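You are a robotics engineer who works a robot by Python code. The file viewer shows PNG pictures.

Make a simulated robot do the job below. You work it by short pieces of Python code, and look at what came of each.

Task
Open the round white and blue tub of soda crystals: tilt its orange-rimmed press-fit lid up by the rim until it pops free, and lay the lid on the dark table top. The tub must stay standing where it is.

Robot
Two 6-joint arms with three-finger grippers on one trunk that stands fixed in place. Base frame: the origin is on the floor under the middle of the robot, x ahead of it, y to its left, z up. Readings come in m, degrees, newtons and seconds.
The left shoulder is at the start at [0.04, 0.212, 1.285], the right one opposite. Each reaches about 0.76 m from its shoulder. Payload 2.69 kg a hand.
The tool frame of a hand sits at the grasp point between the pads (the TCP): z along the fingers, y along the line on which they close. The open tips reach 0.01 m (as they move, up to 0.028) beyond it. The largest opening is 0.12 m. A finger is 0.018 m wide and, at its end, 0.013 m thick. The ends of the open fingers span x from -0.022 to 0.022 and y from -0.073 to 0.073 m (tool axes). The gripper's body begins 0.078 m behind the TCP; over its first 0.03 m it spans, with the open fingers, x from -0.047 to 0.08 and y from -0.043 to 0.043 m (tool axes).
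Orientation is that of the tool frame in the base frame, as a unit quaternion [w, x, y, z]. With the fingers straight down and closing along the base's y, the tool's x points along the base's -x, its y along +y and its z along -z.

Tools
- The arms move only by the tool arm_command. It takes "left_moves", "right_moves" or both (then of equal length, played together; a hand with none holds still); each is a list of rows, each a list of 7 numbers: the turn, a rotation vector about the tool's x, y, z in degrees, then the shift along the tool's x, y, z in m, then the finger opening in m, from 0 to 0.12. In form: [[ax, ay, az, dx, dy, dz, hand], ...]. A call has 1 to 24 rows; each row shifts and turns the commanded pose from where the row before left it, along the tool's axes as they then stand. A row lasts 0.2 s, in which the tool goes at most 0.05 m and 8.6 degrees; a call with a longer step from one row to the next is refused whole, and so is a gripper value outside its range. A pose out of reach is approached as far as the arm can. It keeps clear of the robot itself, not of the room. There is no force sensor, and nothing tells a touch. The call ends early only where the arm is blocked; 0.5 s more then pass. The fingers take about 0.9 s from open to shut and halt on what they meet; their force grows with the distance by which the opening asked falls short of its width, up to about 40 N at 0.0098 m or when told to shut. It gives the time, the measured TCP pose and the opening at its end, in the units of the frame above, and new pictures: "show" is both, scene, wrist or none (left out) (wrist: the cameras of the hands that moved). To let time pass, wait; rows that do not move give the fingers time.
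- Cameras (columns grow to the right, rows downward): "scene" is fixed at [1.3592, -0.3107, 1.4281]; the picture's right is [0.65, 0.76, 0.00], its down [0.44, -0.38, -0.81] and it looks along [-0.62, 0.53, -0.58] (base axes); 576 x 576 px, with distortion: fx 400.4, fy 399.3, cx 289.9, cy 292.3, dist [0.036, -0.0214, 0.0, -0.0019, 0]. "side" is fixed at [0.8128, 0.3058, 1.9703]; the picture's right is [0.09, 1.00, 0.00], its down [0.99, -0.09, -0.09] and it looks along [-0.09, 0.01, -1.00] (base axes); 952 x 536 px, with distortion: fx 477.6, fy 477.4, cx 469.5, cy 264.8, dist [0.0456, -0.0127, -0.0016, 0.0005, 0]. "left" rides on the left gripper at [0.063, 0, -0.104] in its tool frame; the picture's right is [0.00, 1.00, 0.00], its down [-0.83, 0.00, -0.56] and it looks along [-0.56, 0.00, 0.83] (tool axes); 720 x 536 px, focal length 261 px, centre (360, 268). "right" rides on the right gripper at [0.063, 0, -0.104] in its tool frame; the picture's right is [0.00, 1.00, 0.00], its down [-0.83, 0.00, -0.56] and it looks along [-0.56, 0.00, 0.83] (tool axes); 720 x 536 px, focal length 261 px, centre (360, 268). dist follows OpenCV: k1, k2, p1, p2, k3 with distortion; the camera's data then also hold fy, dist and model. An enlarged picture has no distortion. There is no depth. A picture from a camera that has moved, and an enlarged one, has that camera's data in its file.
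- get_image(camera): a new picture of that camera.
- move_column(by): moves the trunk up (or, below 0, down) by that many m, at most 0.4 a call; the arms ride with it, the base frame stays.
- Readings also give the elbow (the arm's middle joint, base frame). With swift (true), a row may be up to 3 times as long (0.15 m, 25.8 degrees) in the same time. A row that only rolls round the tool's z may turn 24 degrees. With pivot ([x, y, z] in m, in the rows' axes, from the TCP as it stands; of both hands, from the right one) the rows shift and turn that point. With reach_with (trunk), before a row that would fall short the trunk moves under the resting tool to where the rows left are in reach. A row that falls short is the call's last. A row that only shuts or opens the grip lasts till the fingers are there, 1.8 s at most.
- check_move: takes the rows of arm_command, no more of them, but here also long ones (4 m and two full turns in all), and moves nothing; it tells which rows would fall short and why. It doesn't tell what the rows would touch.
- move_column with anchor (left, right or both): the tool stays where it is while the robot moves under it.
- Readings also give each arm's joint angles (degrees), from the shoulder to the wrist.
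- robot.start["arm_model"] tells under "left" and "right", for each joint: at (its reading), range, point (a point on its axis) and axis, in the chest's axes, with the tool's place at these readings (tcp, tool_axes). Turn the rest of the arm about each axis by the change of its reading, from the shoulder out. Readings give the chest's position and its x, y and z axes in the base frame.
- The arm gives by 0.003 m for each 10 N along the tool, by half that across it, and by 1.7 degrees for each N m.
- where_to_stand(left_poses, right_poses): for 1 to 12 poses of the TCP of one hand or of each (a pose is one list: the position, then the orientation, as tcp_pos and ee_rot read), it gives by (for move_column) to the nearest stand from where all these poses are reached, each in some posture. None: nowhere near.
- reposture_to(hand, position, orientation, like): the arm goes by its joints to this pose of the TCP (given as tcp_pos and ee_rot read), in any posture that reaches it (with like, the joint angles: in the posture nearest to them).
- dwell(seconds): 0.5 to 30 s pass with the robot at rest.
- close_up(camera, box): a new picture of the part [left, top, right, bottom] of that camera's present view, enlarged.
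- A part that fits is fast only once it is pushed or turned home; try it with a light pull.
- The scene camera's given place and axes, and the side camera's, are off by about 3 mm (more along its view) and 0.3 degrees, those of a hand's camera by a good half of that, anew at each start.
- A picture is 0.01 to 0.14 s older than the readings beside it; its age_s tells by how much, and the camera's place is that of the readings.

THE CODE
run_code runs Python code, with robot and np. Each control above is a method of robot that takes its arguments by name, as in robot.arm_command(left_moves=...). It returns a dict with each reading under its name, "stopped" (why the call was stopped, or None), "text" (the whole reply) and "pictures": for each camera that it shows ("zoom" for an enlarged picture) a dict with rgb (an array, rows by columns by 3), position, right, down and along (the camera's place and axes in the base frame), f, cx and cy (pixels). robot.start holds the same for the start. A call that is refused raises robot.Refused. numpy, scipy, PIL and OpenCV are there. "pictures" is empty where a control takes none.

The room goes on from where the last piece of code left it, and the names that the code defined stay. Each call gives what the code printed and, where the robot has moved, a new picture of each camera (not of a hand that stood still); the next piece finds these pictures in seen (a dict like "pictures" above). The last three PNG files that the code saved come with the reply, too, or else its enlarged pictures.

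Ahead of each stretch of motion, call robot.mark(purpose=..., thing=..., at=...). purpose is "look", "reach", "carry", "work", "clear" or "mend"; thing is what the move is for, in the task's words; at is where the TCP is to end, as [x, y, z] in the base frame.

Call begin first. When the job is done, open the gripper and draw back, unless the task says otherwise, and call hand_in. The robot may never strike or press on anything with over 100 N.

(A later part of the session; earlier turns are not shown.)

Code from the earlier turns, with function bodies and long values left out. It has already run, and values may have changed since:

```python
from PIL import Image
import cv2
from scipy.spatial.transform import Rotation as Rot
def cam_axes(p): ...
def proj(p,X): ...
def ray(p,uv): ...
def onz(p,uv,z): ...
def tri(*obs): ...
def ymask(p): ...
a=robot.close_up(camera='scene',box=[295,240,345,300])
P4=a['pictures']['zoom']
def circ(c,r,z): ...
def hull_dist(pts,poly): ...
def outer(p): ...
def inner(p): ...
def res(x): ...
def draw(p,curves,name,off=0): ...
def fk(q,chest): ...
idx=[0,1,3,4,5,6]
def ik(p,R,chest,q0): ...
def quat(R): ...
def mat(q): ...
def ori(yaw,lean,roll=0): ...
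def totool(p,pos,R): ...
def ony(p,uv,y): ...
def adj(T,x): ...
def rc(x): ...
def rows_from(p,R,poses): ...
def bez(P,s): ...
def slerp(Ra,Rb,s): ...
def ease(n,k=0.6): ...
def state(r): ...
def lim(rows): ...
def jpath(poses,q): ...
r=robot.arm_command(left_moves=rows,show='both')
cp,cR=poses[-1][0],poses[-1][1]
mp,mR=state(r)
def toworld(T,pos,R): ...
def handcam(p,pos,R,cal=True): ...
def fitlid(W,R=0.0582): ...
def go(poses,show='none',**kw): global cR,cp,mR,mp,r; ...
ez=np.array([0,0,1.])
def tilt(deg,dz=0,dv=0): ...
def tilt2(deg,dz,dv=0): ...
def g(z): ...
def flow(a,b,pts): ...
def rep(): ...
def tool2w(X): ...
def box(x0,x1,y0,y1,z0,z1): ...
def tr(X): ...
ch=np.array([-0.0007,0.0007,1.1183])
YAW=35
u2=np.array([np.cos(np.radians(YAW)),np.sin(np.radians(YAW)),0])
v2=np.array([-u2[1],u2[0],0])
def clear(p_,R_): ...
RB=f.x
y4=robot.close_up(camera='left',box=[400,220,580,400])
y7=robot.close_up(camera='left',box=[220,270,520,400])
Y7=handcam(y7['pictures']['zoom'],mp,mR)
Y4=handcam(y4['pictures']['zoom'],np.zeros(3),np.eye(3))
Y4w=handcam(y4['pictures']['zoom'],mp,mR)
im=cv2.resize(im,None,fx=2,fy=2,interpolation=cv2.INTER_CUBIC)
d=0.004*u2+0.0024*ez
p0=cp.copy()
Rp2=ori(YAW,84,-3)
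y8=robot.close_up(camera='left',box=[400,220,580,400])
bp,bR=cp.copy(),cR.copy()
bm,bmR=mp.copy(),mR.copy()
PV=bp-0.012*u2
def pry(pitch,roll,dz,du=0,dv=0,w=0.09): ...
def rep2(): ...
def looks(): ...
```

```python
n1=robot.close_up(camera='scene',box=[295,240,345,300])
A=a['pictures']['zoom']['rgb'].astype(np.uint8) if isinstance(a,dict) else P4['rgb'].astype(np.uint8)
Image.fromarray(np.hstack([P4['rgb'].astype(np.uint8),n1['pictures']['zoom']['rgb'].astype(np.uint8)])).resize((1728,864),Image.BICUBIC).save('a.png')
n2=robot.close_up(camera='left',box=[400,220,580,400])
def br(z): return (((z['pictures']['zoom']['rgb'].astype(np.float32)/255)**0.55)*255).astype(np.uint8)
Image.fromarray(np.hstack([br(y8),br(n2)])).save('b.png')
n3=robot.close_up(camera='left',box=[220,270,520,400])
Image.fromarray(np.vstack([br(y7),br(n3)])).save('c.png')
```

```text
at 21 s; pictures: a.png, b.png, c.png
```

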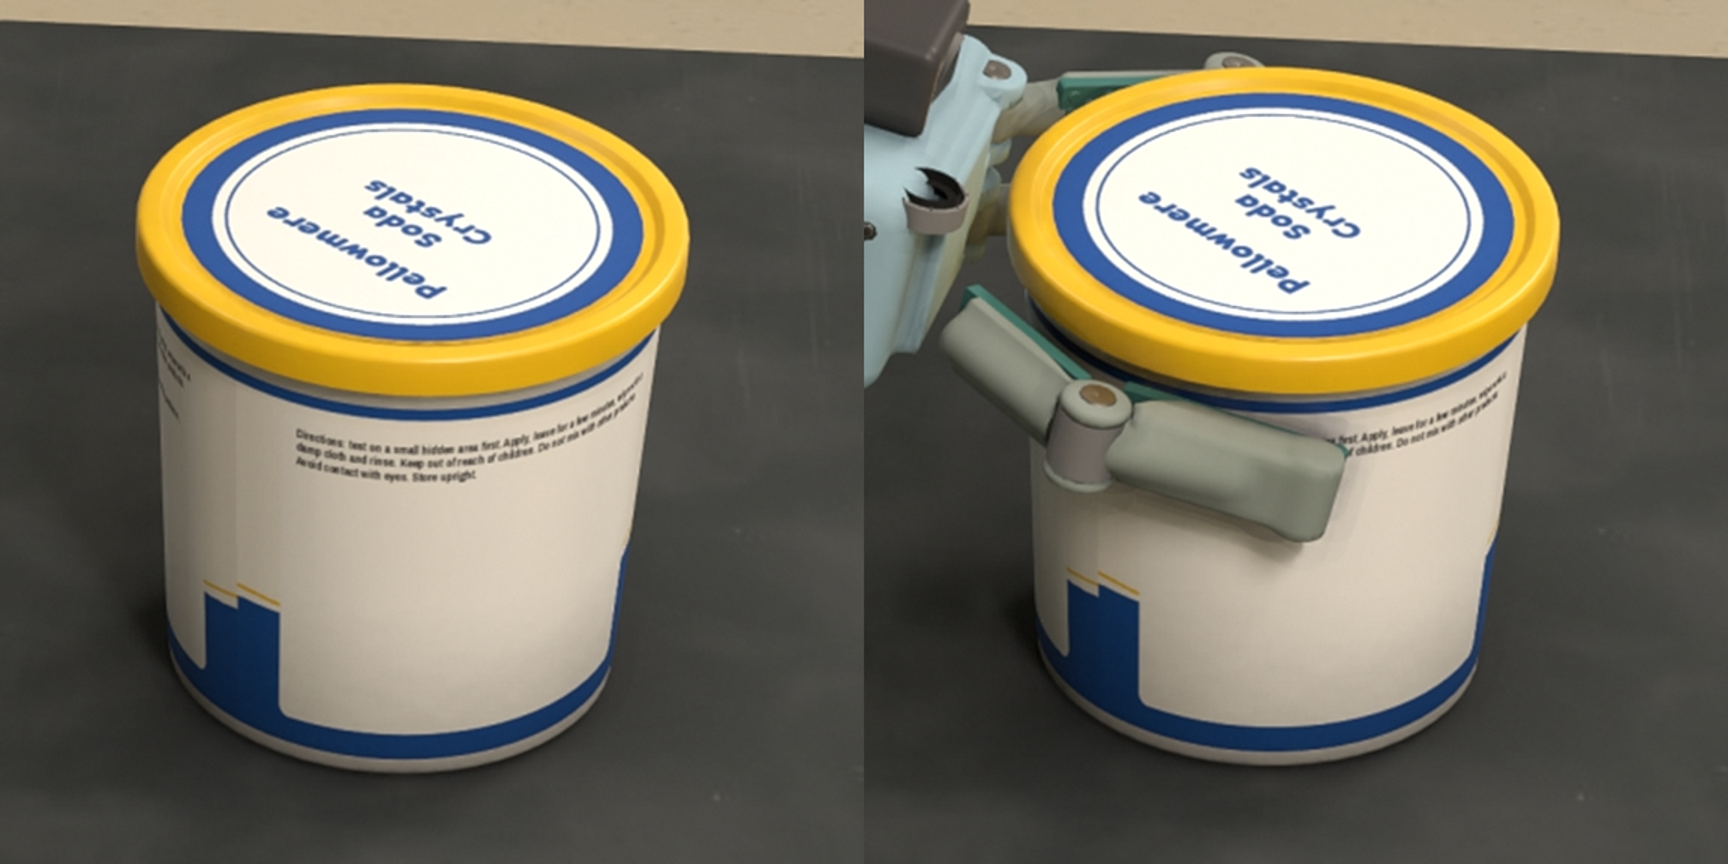

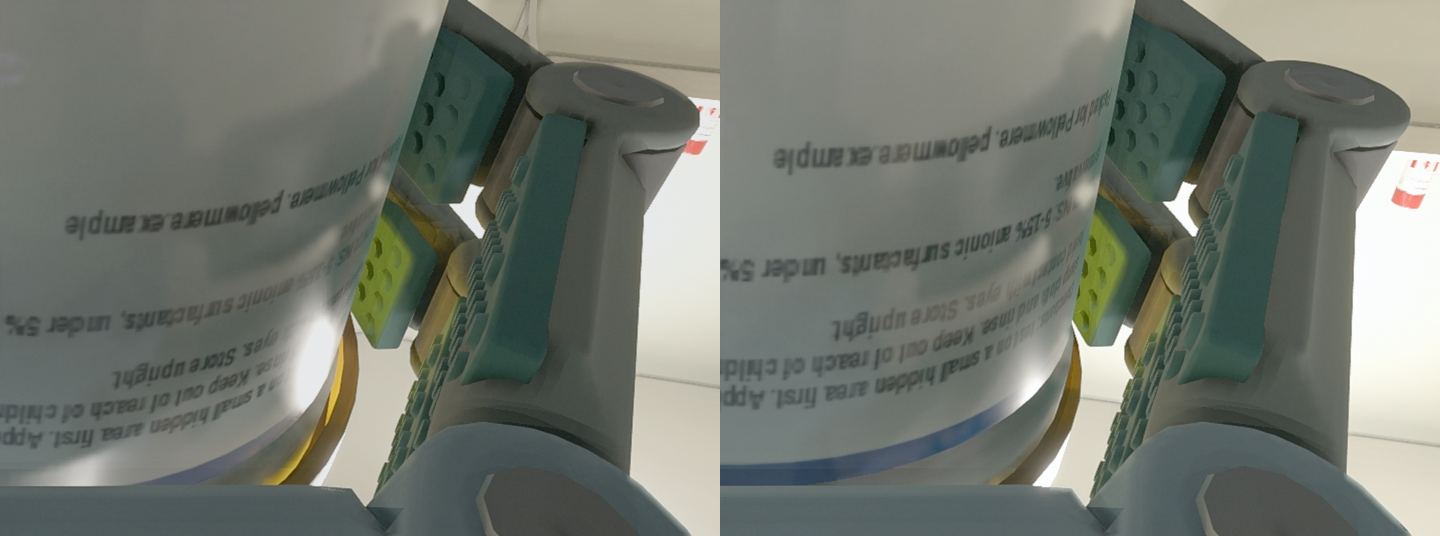

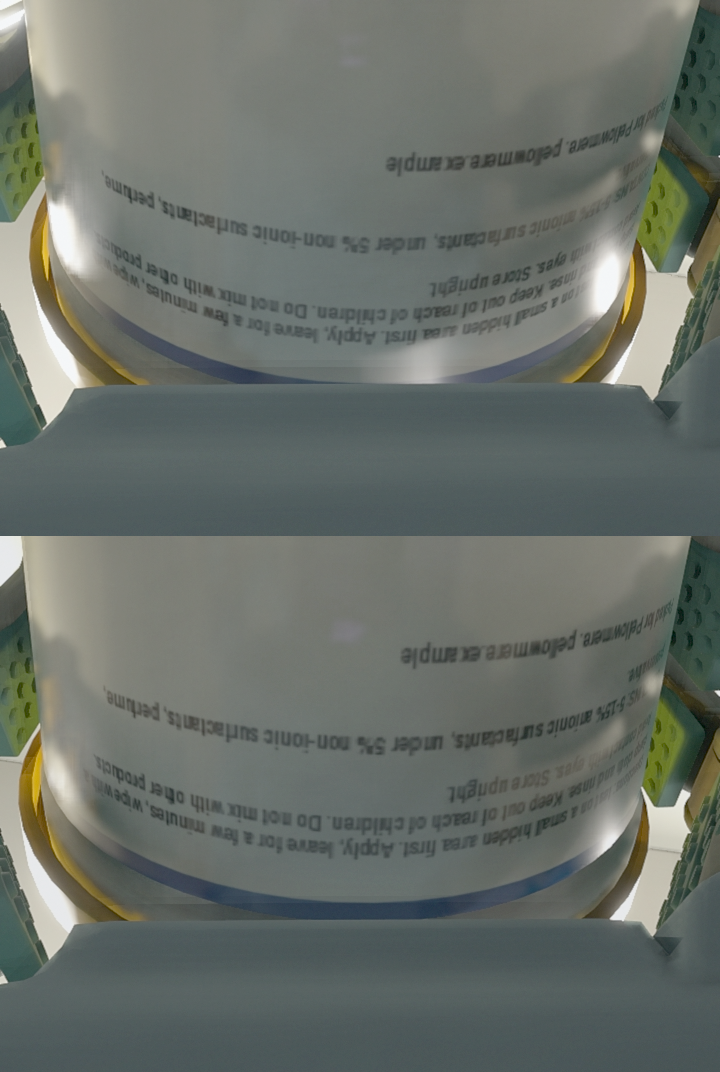

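```python
T0=np.array([0.6165,0.4420,0.]);ZB=0.8125;ZT=0.824;ZTAB=0.711
YG=24
ug=np.array([np.cos(np.radians(YG)),np.sin(np.radians(YG)),0]);vg=np.array([-ug[1],ug[0],0])
Rg2=ori(YG,30)
pre2=np.array([T0[0],T0[1],0.815])-0.038*Rg2[:,2]
rel=mp+np.array([-0.0012,0.0002,0.0005]);Rl=mR.copy()
poses=[(rel,Rl,0.09),(rel,Rl,0.12),(rel,Rl,0.12)]
for s in ease(12,0.5):
    p_=bez([rel,rel-0.085*u2+0.0*ez,pre2-0.04*ug+0.012*ez,pre2],s)
    poses.append((p_,slerp(Rl,Rg2,np.interp(s,[0,0.12,1],[0,0.04,1])),0.12))
rows=rows_from(cp,cR,poses);print(lim(rows))
q=np.array(r['left_joint angles'])
for p_,R_,_ in poses:
    q,e=ik(p_,R_,ch,q);print(p_.round(3),q[idx].round(0),round(e,4),[float(c_) for c_ in clear(p_,R_)])
print(robot.check_move(left_moves=rows)['text'])
```

```text
(np.float64(5.69), np.float64(0.014))
[0.618 0.445 0.79 ] [ 31.  13.  51. -67. -26.  86.] 0.0 [0.0042, 0.019]
[0.618 0.445 0.79 ] [ 31.  13.  51. -67. -26.  86.] 0.0 [0.0042, 0.019]
[0.618 0.445 0.79 ] [ 31.  13.  51. -67. -26.  86.] 0.0 [0.0042, 0.019]
[0.608 0.438 0.79 ] [ 28.  13.  58. -60. -28.  78.] 0.0 [0.0049, 0.021]
[0.596 0.43  0.793] [ 24.  13.  65. -52. -31.  70.] 0.0 [0.0054, 0.026]
[0.585 0.423 0.797] [ 22.  14.  74. -37. -38.  55.] 0.0 [0.0066, 0.04]
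[0.577 0.418 0.804] [ 21.  15.  81. -26. -45.  44.] 0.0 [0.0092, 0.057]
[0.571 0.415 0.813] [ 22.  17.  86. -16. -54.  37.] 0.0 [0.0117, 0.078]
[0.569 0.415 0.823] [ 24.  19.  88.  -9. -62.  31.] 0.0 [0.0133, 0.1]
[0.57  0.417 0.833] [ 28.  21.  87.  -2. -70.  27.] 0.0 [0.0152, 0.122]
[0.574 0.42  0.841] [ 33.  23.  83.   3. -75.  23.] 0.0 [0.0158, 0.142]
[0.58  0.424 0.846] [ 39.  23.  78.   6. -79.  19.] 0.0 [0.0154, 0.159]
[0.587 0.428 0.849] [ 44.  23.  70.   8. -81.  15.] 0.0 [0.0144, 0.171]
[0.594 0.432 0.849] [ 49.  23.  62.   9. -81.  12.] 0.0 [0.0125, 0.179]
[0.599 0.434 0.848] [ 54.  23.  55.   9. -81.  10.] 0.0 [0.01, 0.184]
every row is in reach
at 21 s; pictures: scene, side
```

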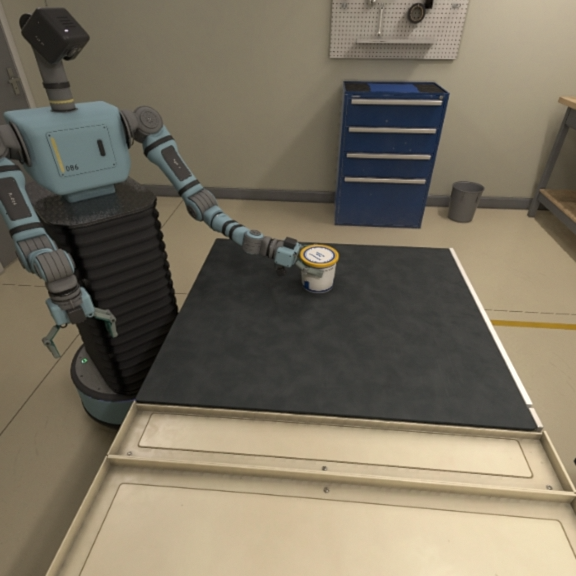

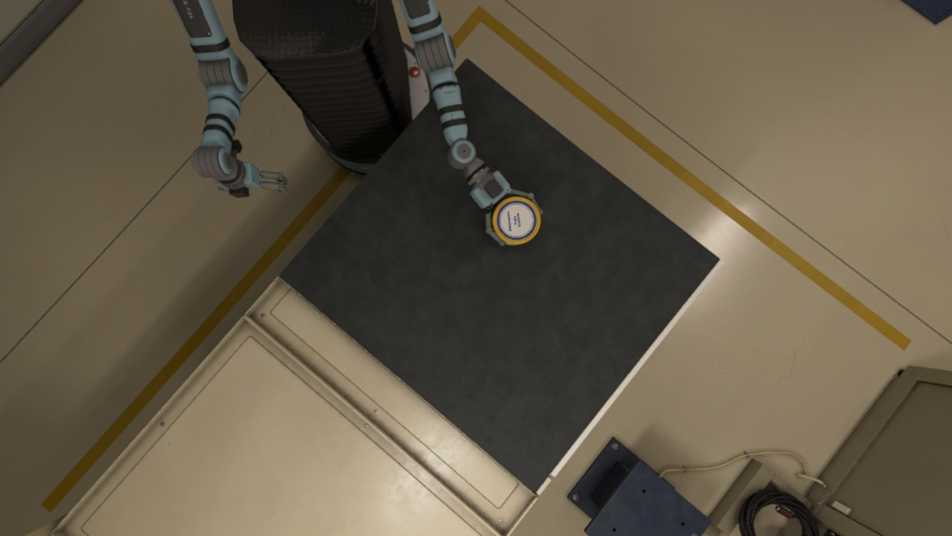

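```python
robot.mark(purpose='clear',thing='tub of soda crystals',at=[float(c_) for c_ in rel.round(3)])
go(poses[:2])
n4=robot.close_up(camera='scene',box=[295,240,345,300])
Image.fromarray(np.hstack([n1['pictures']['zoom']['rgb'].astype(np.uint8),n4['pictures']['zoom']['rgb'].astype(np.uint8)])).resize((1728,864),Image.BICUBIC).save('a.png')
n5=robot.close_up(camera='left',box=[220,270,520,400])
Image.fromarray(np.vstack([br(n3),br(n5)])).save('c.png')
```

```text
t 22.2 stopped None pos [0.6191 0.4438 0.7886] w 0.1196 q [31.1, 13.5, 0.0, 51.2, -66.9, -26.4, 85.2] chest [0.0009, -0.0008, 1.1171]
 err world mm [ 1.1 -0.8 -1.3] rot err (tool) [-0.1   0.1  -0.06]
at 22 s; pictures: scene, left, side, a.png, c.png
```

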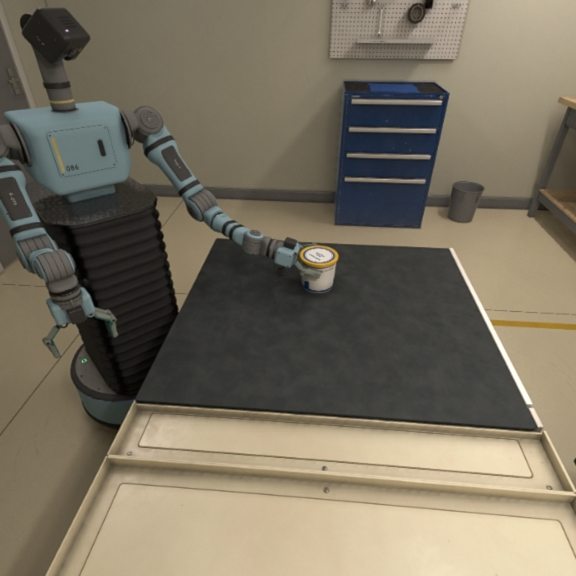

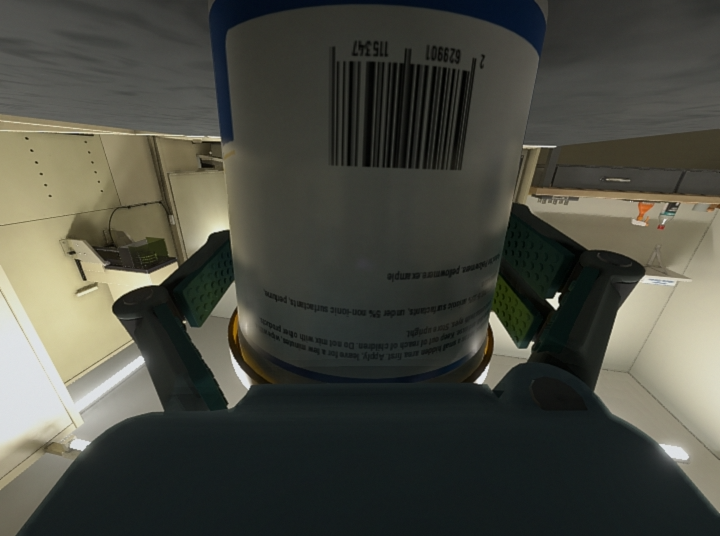

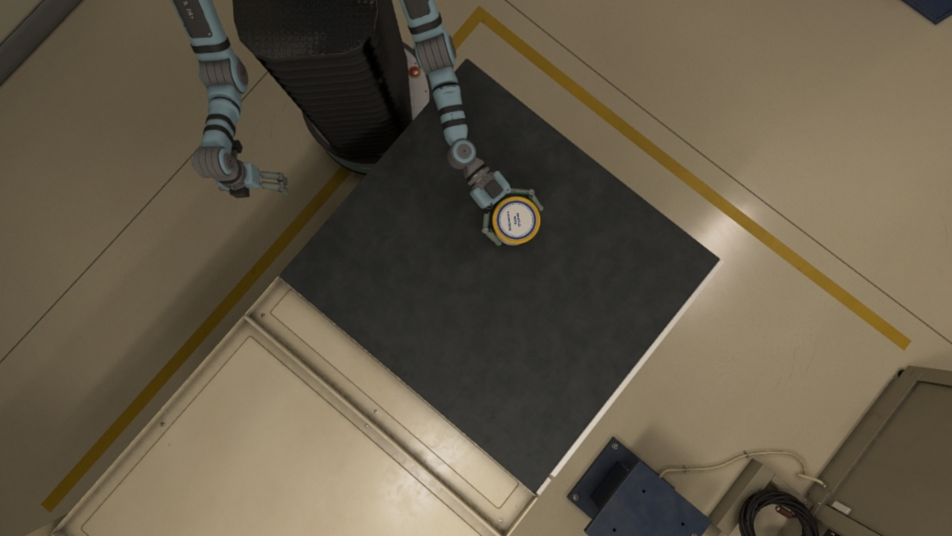

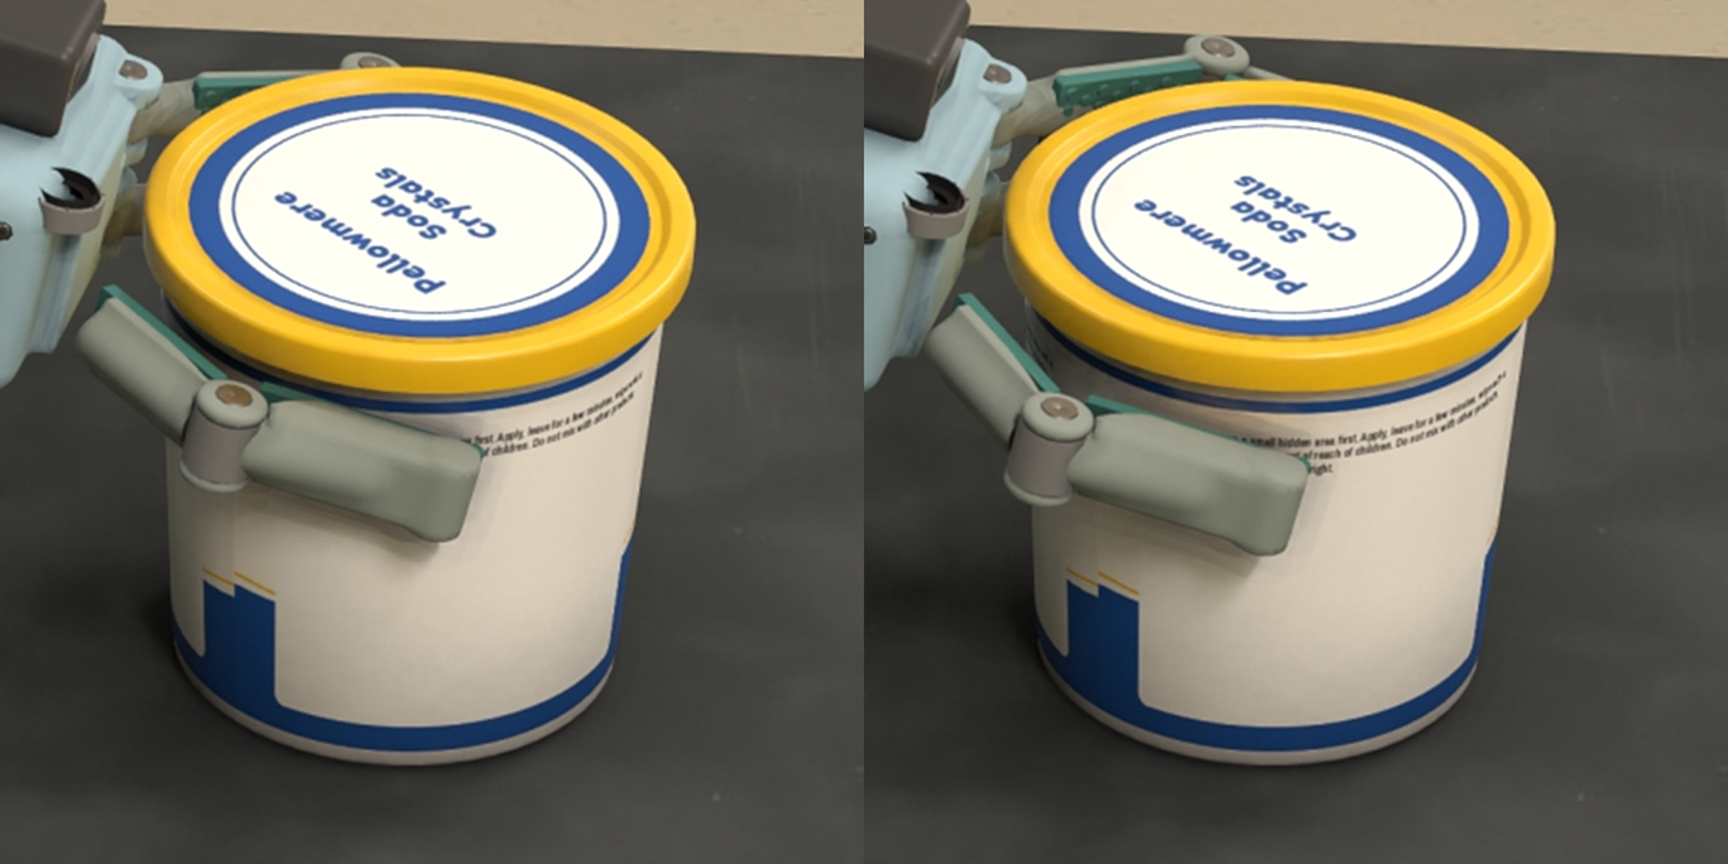

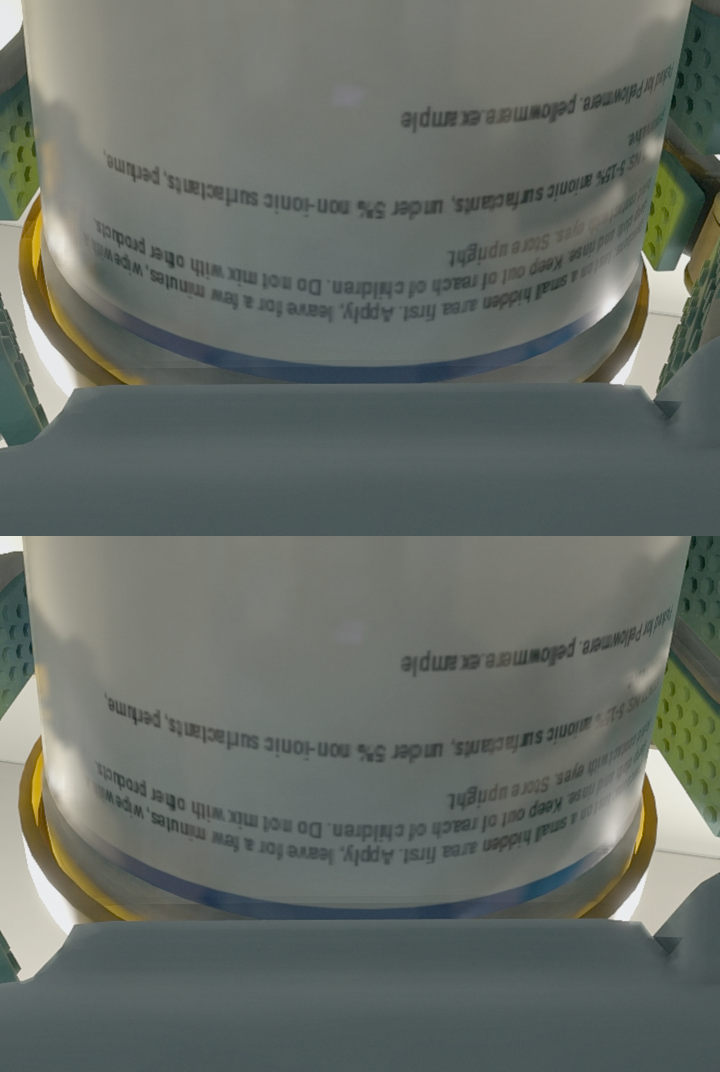

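```python
robot.mark(purpose='reach',thing='lid of the tub of soda crystals',at=[float(c_) for c_ in pre2.round(3)])
go(poses[3:])
w10=robot.close_up(camera='left',box=[200,130,530,380])
W=handcam(w10['pictures']['zoom'],mp,mR);x,e=fitlid(W,0.0582)
mid=np.array([x[0],x[1],x[2]-x[3]/2])
print(x.round(4),e,'in tool',(mR.T@(mid-mp)).round(4))
draw(W,[(circ(x,.0582,x[2]),(255,0,0)),(circ(x,.0582,x[2]-x[3]),(0,255,0)),(circ(x,x[4],x[2]-x[5]),(0,255,255))],'a.png')
```

```text
t 25.1 stopped None pos [0.5994 0.434  0.8474] w 0.1196 q [54.2, 23.1, 0.0, 54.1, 9.4, -80.7, 9.3] chest [0.001, -0.0006, 1.1171]
 err world mm [ 0.3 -0.3 -0.5] rot err (tool) [0.29 0.33 0.05]
[0.6143 0.4399 0.8181 0.0043 0.049  0.0009] 2.1576225082137546 in tool [ 0.0016 -0.0005  0.0352]
at 25 s; pictures: scene, left, side, a.png
```

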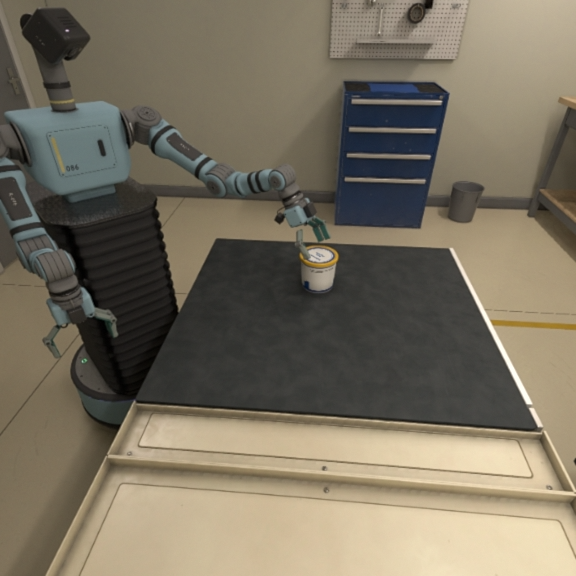

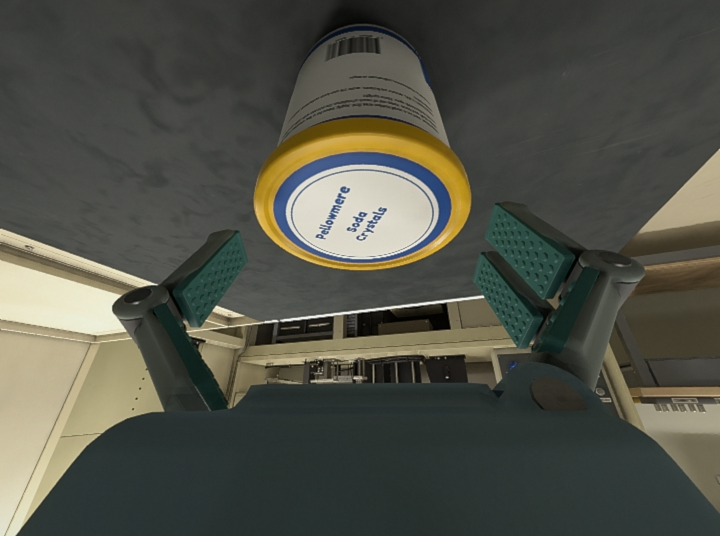

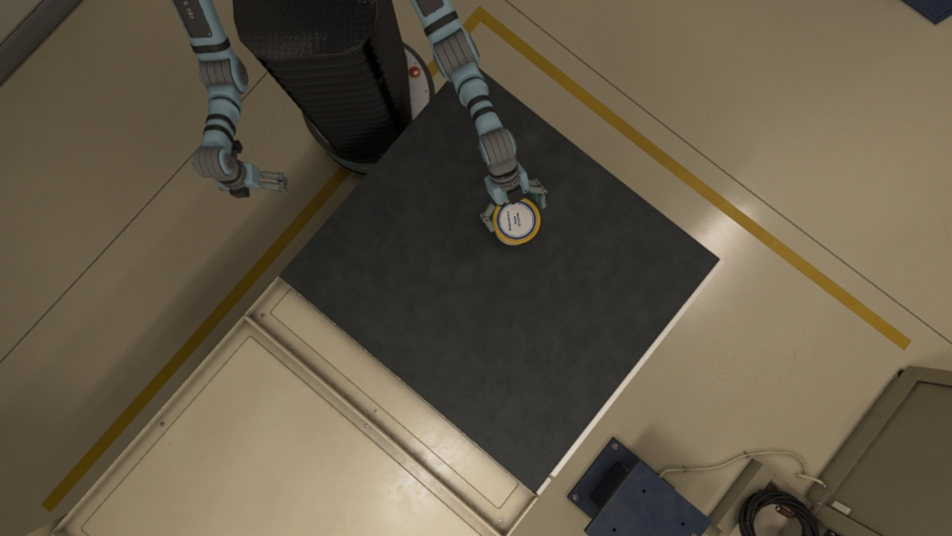

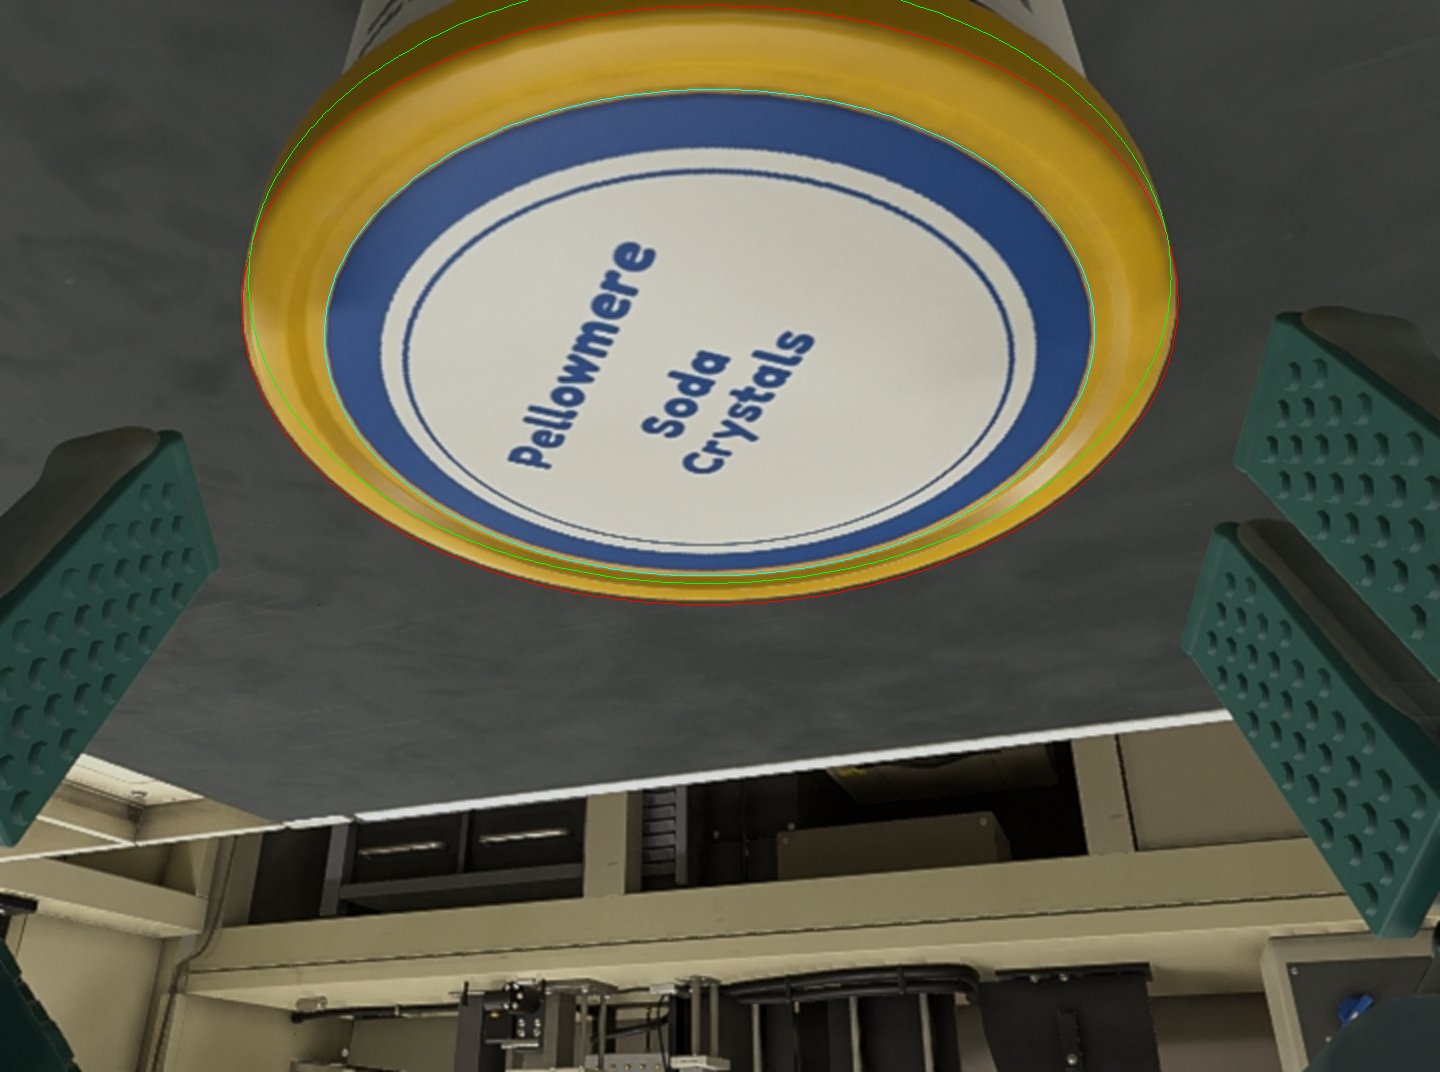

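```python
w10=robot.close_up(camera='left',box=[200,90,530,340])
W=handcam(w10['pictures']['zoom'],mp,mR);x,e=fitlid(W,0.0582)
mid=np.array([x[0],x[1],x[2]-x[3]/2])
print(x.round(4),e,'in tool',(mR.T@(mid-mp)).round(4))
```

```text
[0.6148 0.4401 0.8179 0.0083 0.0492 0.0011] 0.5099511644395079 in tool [ 0.0023 -0.0005  0.0374]
at 25 s; pictures: 092_zoom.png
```

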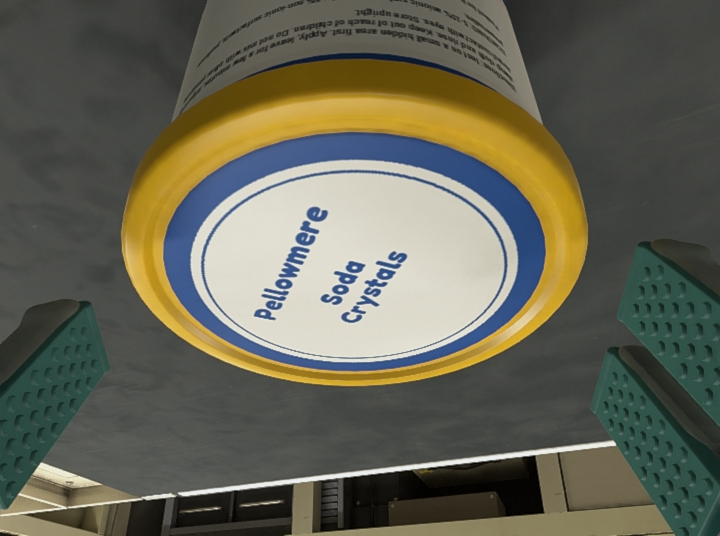

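```python
d=mR@np.array([0.0023,-0.0003,0.0315])
robot.mark(purpose='reach',thing='lid of the tub of soda crystals',at=[float(c_) for c_ in (mp+d).round(3)])
p0=cp.copy()
def lidtool():
    z=robot.close_up(camera='left',box=[190,100,540,360]);W=handcam(z['pictures']['zoom'],mp,mR);x,e=fitlid(W,0.0582)
    t=mR.T@(np.array([x[0],x[1],x[2]-x[3]/2])-mp);print(x.round(4),round(e,2),'in tool',t.round(4));return t
dl=mR@np.array([0.0023,-0.0003,0.0])
go([(p0+dl*0.7+(d-dl)*0.3,cR,0.12),(p0+dl+(d-dl)*0.52,cR,0.12),(p0+dl+(d-dl)*0.66,cR,0.12)])
t=lidtool()
assert abs(t[1])<0.002 and abs(t[0])<0.003
d2=mR@np.array([t[0],t[1]*0.8,t[2]-0.005]);p0=cp.copy()
go([(p0+mR@np.array([t[0]*0.6,t[1]*0.8,(t[2]-0.005)*0.55]),cR,0.12),(p0+d2,cR,0.12)])
t=lidtool()
s11=robot.close_up(camera='scene',box=[280,215,365,300])
```

```text
t 26.2 stopped None pos [0.6074 0.4369 0.828 ] w 0.1196 q [55.6, 22.2, 0.0, 46.8, 8.4, -74.6, 8.5] chest [0.0009, -0.0006, 1.1171]
 err world mm [ 0.5 -0.4 -0.7] rot err (tool) [0.11 0.04 0.07]
[0.615  0.4407 0.8178 0.0087 0.0493 0.0013] 0.54 in tool [-0.0001  0.0004  0.0168]
t 27.0 stopped None pos [0.6139 0.4383 0.818 ] w 0.1196 q [57.6, 21.8, 0.0, 40.6, 7.9, -70.4, 7.6] chest [0.0011, -0.0006, 1.1171]
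 err world mm [ 1.6 -1.7 -0.5] rot err (tool) [0.18 0.3  0.08]
[0.6162 0.439  0.8181 0.0082 0.0491 0.0011] 0.68 in tool [-0.0001 -0.0003  0.0047]
at 27 s; pictures: scene, left, side, 094_zoom.png, 096_zoom.png, 097_zoom.png
```

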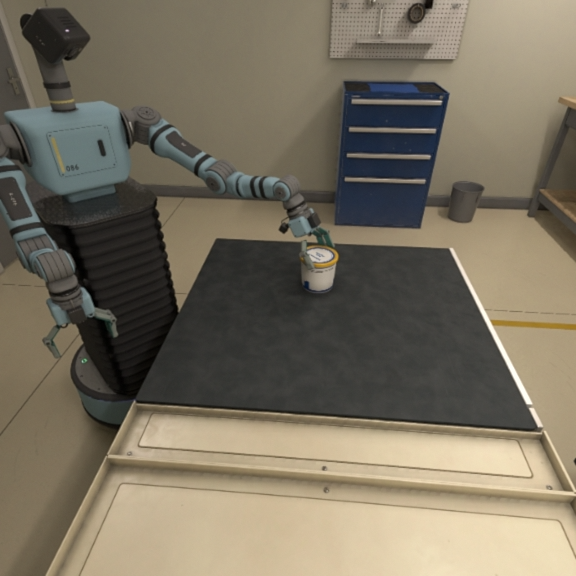

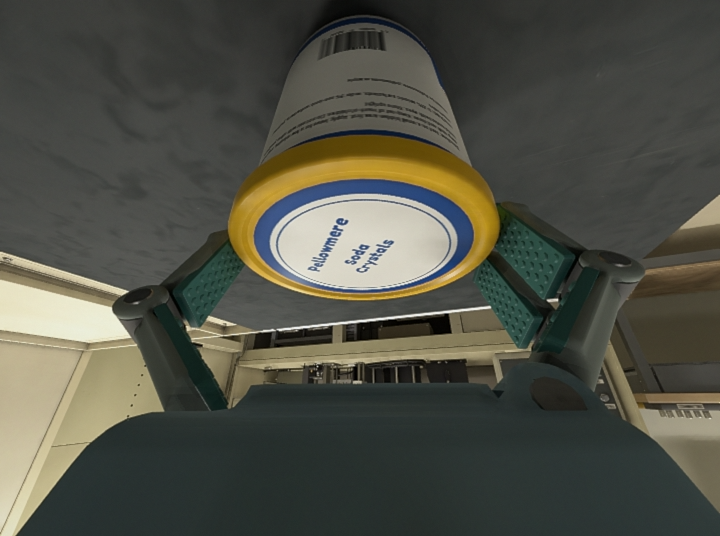

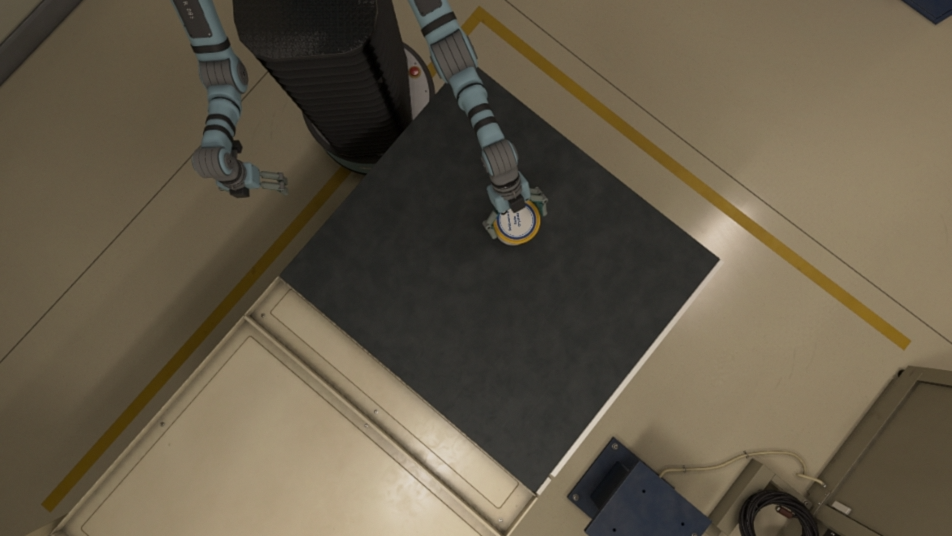

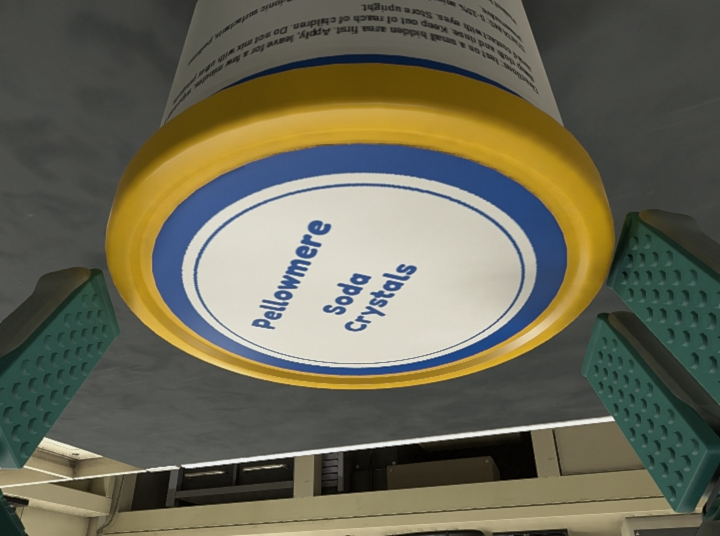

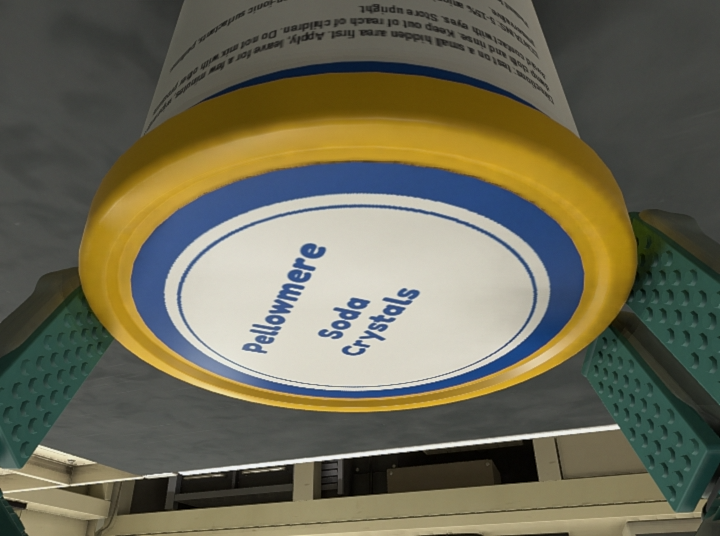

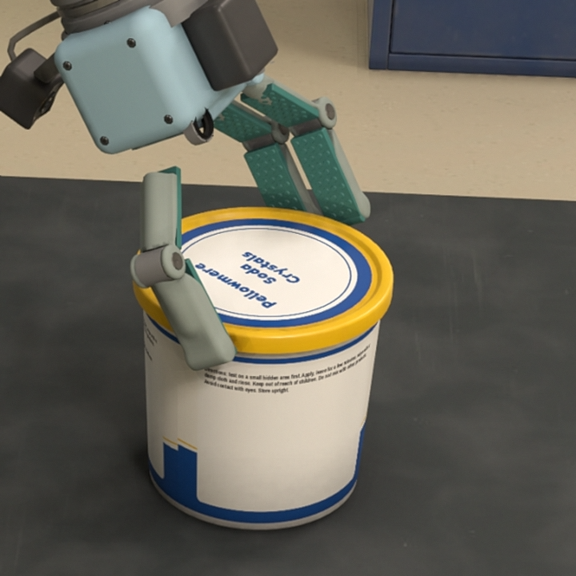

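```python
g2,gR2=cp.copy(),cR.copy()
H2=g2-0.054*vg
def lift(deg,dz,w=0.112):
    Q=Rot.from_rotvec(np.radians(deg)*ug).as_matrix()
    return (H2+Q@(g2-H2)+dz*ez,Q@gR2,w)
robot.mark(purpose='work',thing='lid of the tub of soda crystals',at=[float(c_) for c_ in lift(6,0.006)[0].round(3)])
go([lift(0,0),lift(1.5,0.0005),lift(4,0.002),lift(6,0.006)])
w12=robot.close_up(camera='left',box=[170,0,570,330])
s12=robot.close_up(camera='scene',box=[280,215,365,300])
```

```text
t 28.4 stopped None pos [0.6132 0.4384 0.8295] w 0.1177 q [58.9, 19.7, 0.0, 41.3, 0.5, -72.6, 7.8] chest [0.0009, -0.0007, 1.1171]
 err world mm [ 0.8 -1.3 -0.7] rot err (tool) [ 0.3  -0.03  0.09]
at 28 s; pictures: scene, left, side, 100_zoom.png, 101_zoom.png
```

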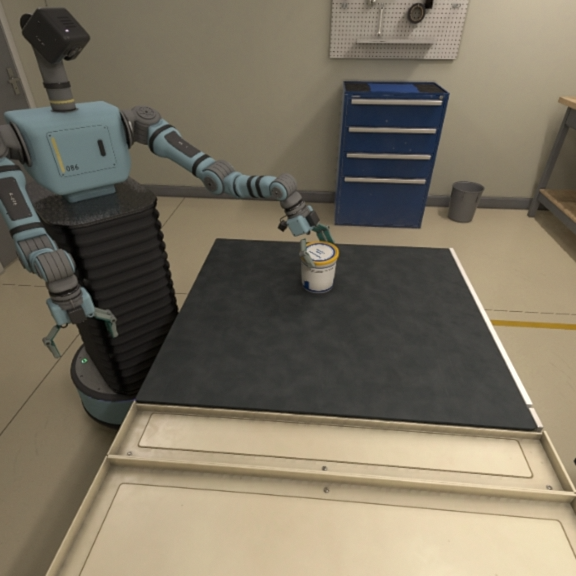

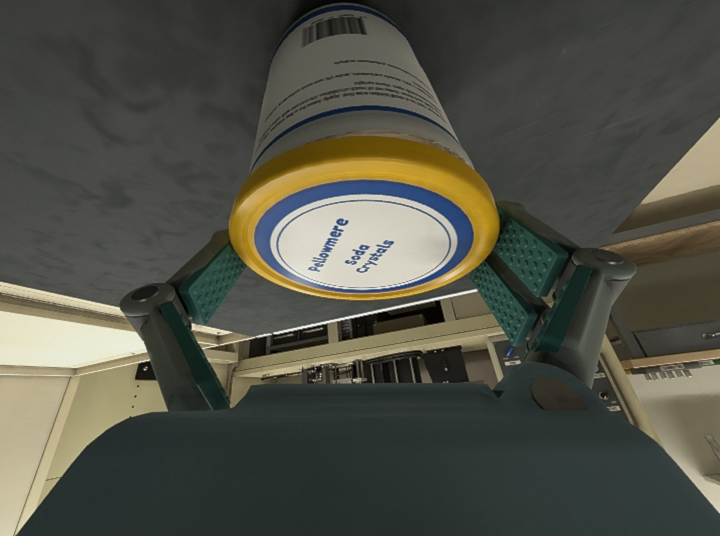

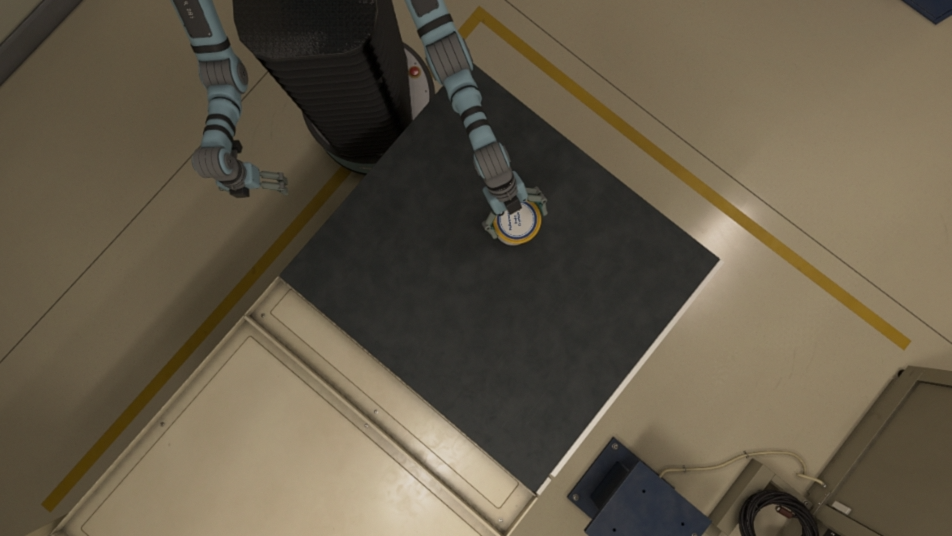

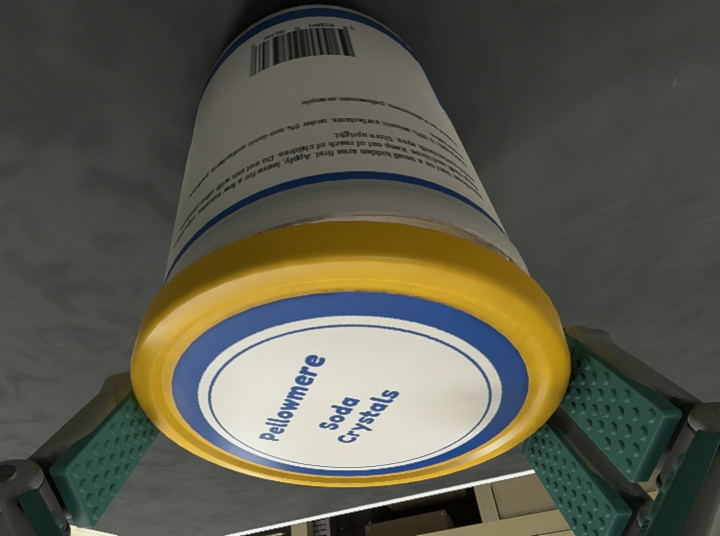

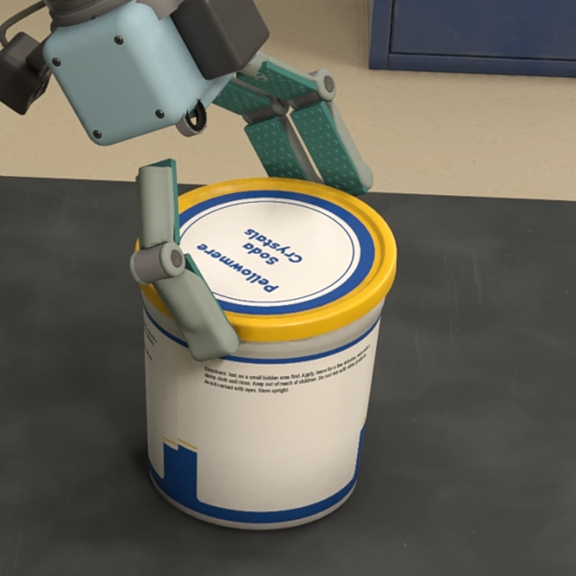

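```python
spot=np.array([0.445,0.365,0.])
pa=spot+[0,0,0.750];Ra=ori(YG,8)
p0,R0_=cp.copy(),cR.copy()
poses=[]
for s in ease(13,0.55):
    p_=bez([p0,p0+[-0.005,-0.002,0.075],pa+[-0.005,-0.002,0.145],pa],s)
    R1=slerp(R0_,ori(YG,30),s/0.35);k=np.interp(s,[0,0.45,1],[0,0,1])
    poses.append((p_,slerp(R1,Ra,k),0.112))
rows=rows_from(cp,cR,poses);print(lim(rows))
lidpts=(circ((0,0),0.0584,-0.0043))@gR2+np.array([0,0,0.0047])
q=np.array(r['left_joint angles']);mn=1
for p_,R_,_ in poses:
    q,e=ik(p_,R_,ch,q);X=p_+np.r_[lidpts,[[.022,.06,.012],[-.022,.06,.012],[.009,-.06,.012],[-.009,-.06,.012]]]@R_.T
    dd=np.hypot(np.maximum(np.linalg.norm(X[:,:2]-T0[:2],axis=1)-0.056,0),np.maximum(X[:,2]-0.817,0)).min()
    print(p_.round(3),q[idx].round(0),round(e,4),'to tub',round(dd,3),'lowest',X[:,2].min().round(3))
print(robot.check_move(left_moves=rows+rows_from(pa,Ra,[(spot+[0,0,0.735],ori(YG,3),0.112),(spot+[0,0,0.72],ori(YG,0),0.112)]))['text'])
```

```text
(np.float64(3.92), np.float64(0.0282))
[0.611 0.439 0.84 ] [ 58.  20.  44.   1. -75.   8.] 0.0 to tub 0.004 lowest 0.819
[0.606 0.437 0.851] [ 57.  21.  50.   3. -79.   8.] 0.0 to tub 0.015 lowest 0.832
[0.596 0.433 0.862] [ 54.  22.  57.   5. -84.   9.] 0.0 to tub 0.028 lowest 0.844
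[0.581 0.426 0.871] [ 51.  23.  67.   9. -90.  11.] 0.0 to tub 0.041 lowest 0.851
[0.561 0.417 0.876] [ 46.  25.  77.  12. -95.  14.] 0.0 to tub 0.05 lowest 0.854
[0.537 0.406 0.875] [  41.   26.   86.   14. -100.   17.] 0.0 to tub 0.05 lowest 0.854
[0.513 0.395 0.868] [  39.   27.   91.   16. -106.   19.] 0.0 to tub 0.039 lowest 0.848
[0.49  0.385 0.856] [  36.   27.   94.   19. -110.   21.] 0.0 to tub 0.032 lowest 0.836
[0.471 0.377 0.837] [  33.   27.   96.   20. -112.   23.] 0.0 to tub 0.046 lowest 0.817
[0.457 0.37  0.815] [  31.   27.   96.   21. -112.   24.] 0.0 to tub 0.062 lowest 0.791
[0.449 0.367 0.791] [  29.   26.   93.   21. -111.   23.] 0.0 to tub 0.073 lowest 0.764
[0.445 0.365 0.768] [  28.   25.   90.   21. -109.   22.] 0.0 to tub 0.078 lowest 0.739
[0.445 0.365 0.75 ] [  28.   24.   85.   20. -106.   21.] 0.0 to tub 0.079 lowest 0.719
every row is in reach
at 28 s; pictures: scene, side
```

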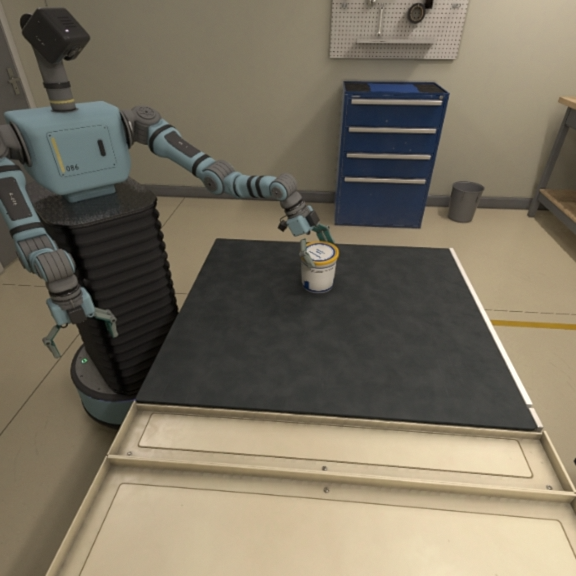

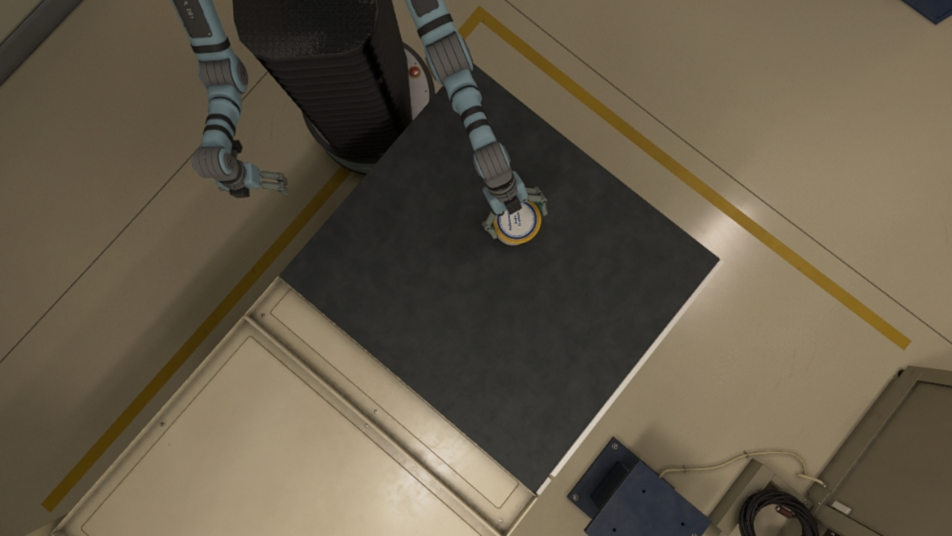

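```python
robot.mark(purpose='carry',thing='lid of the tub of soda crystals',at=[0.445,0.365,0.722])
go(poses)
s13=robot.close_up(camera='scene',box=[230,225,350,345])
w13=robot.close_up(camera='left',box=[170,60,570,360])
d13=robot.close_up(camera='side',box=[436,120,566,260])
```

```text
t 31.5 stopped None pos [0.446  0.3648 0.7489] w 0.1177 q [27.9, 24.4, 0.0, 85.4, 20.5, -106.3, 20.9] chest [0.0011, -0.0006, 1.1171]
 err world mm [ 1.  -0.2 -1.1] rot err (tool) [0.05 0.04 0.05]
at 31 s; pictures: scene, left, side, 106_zoom.png, 107_zoom.png, 108_zoom.png
```

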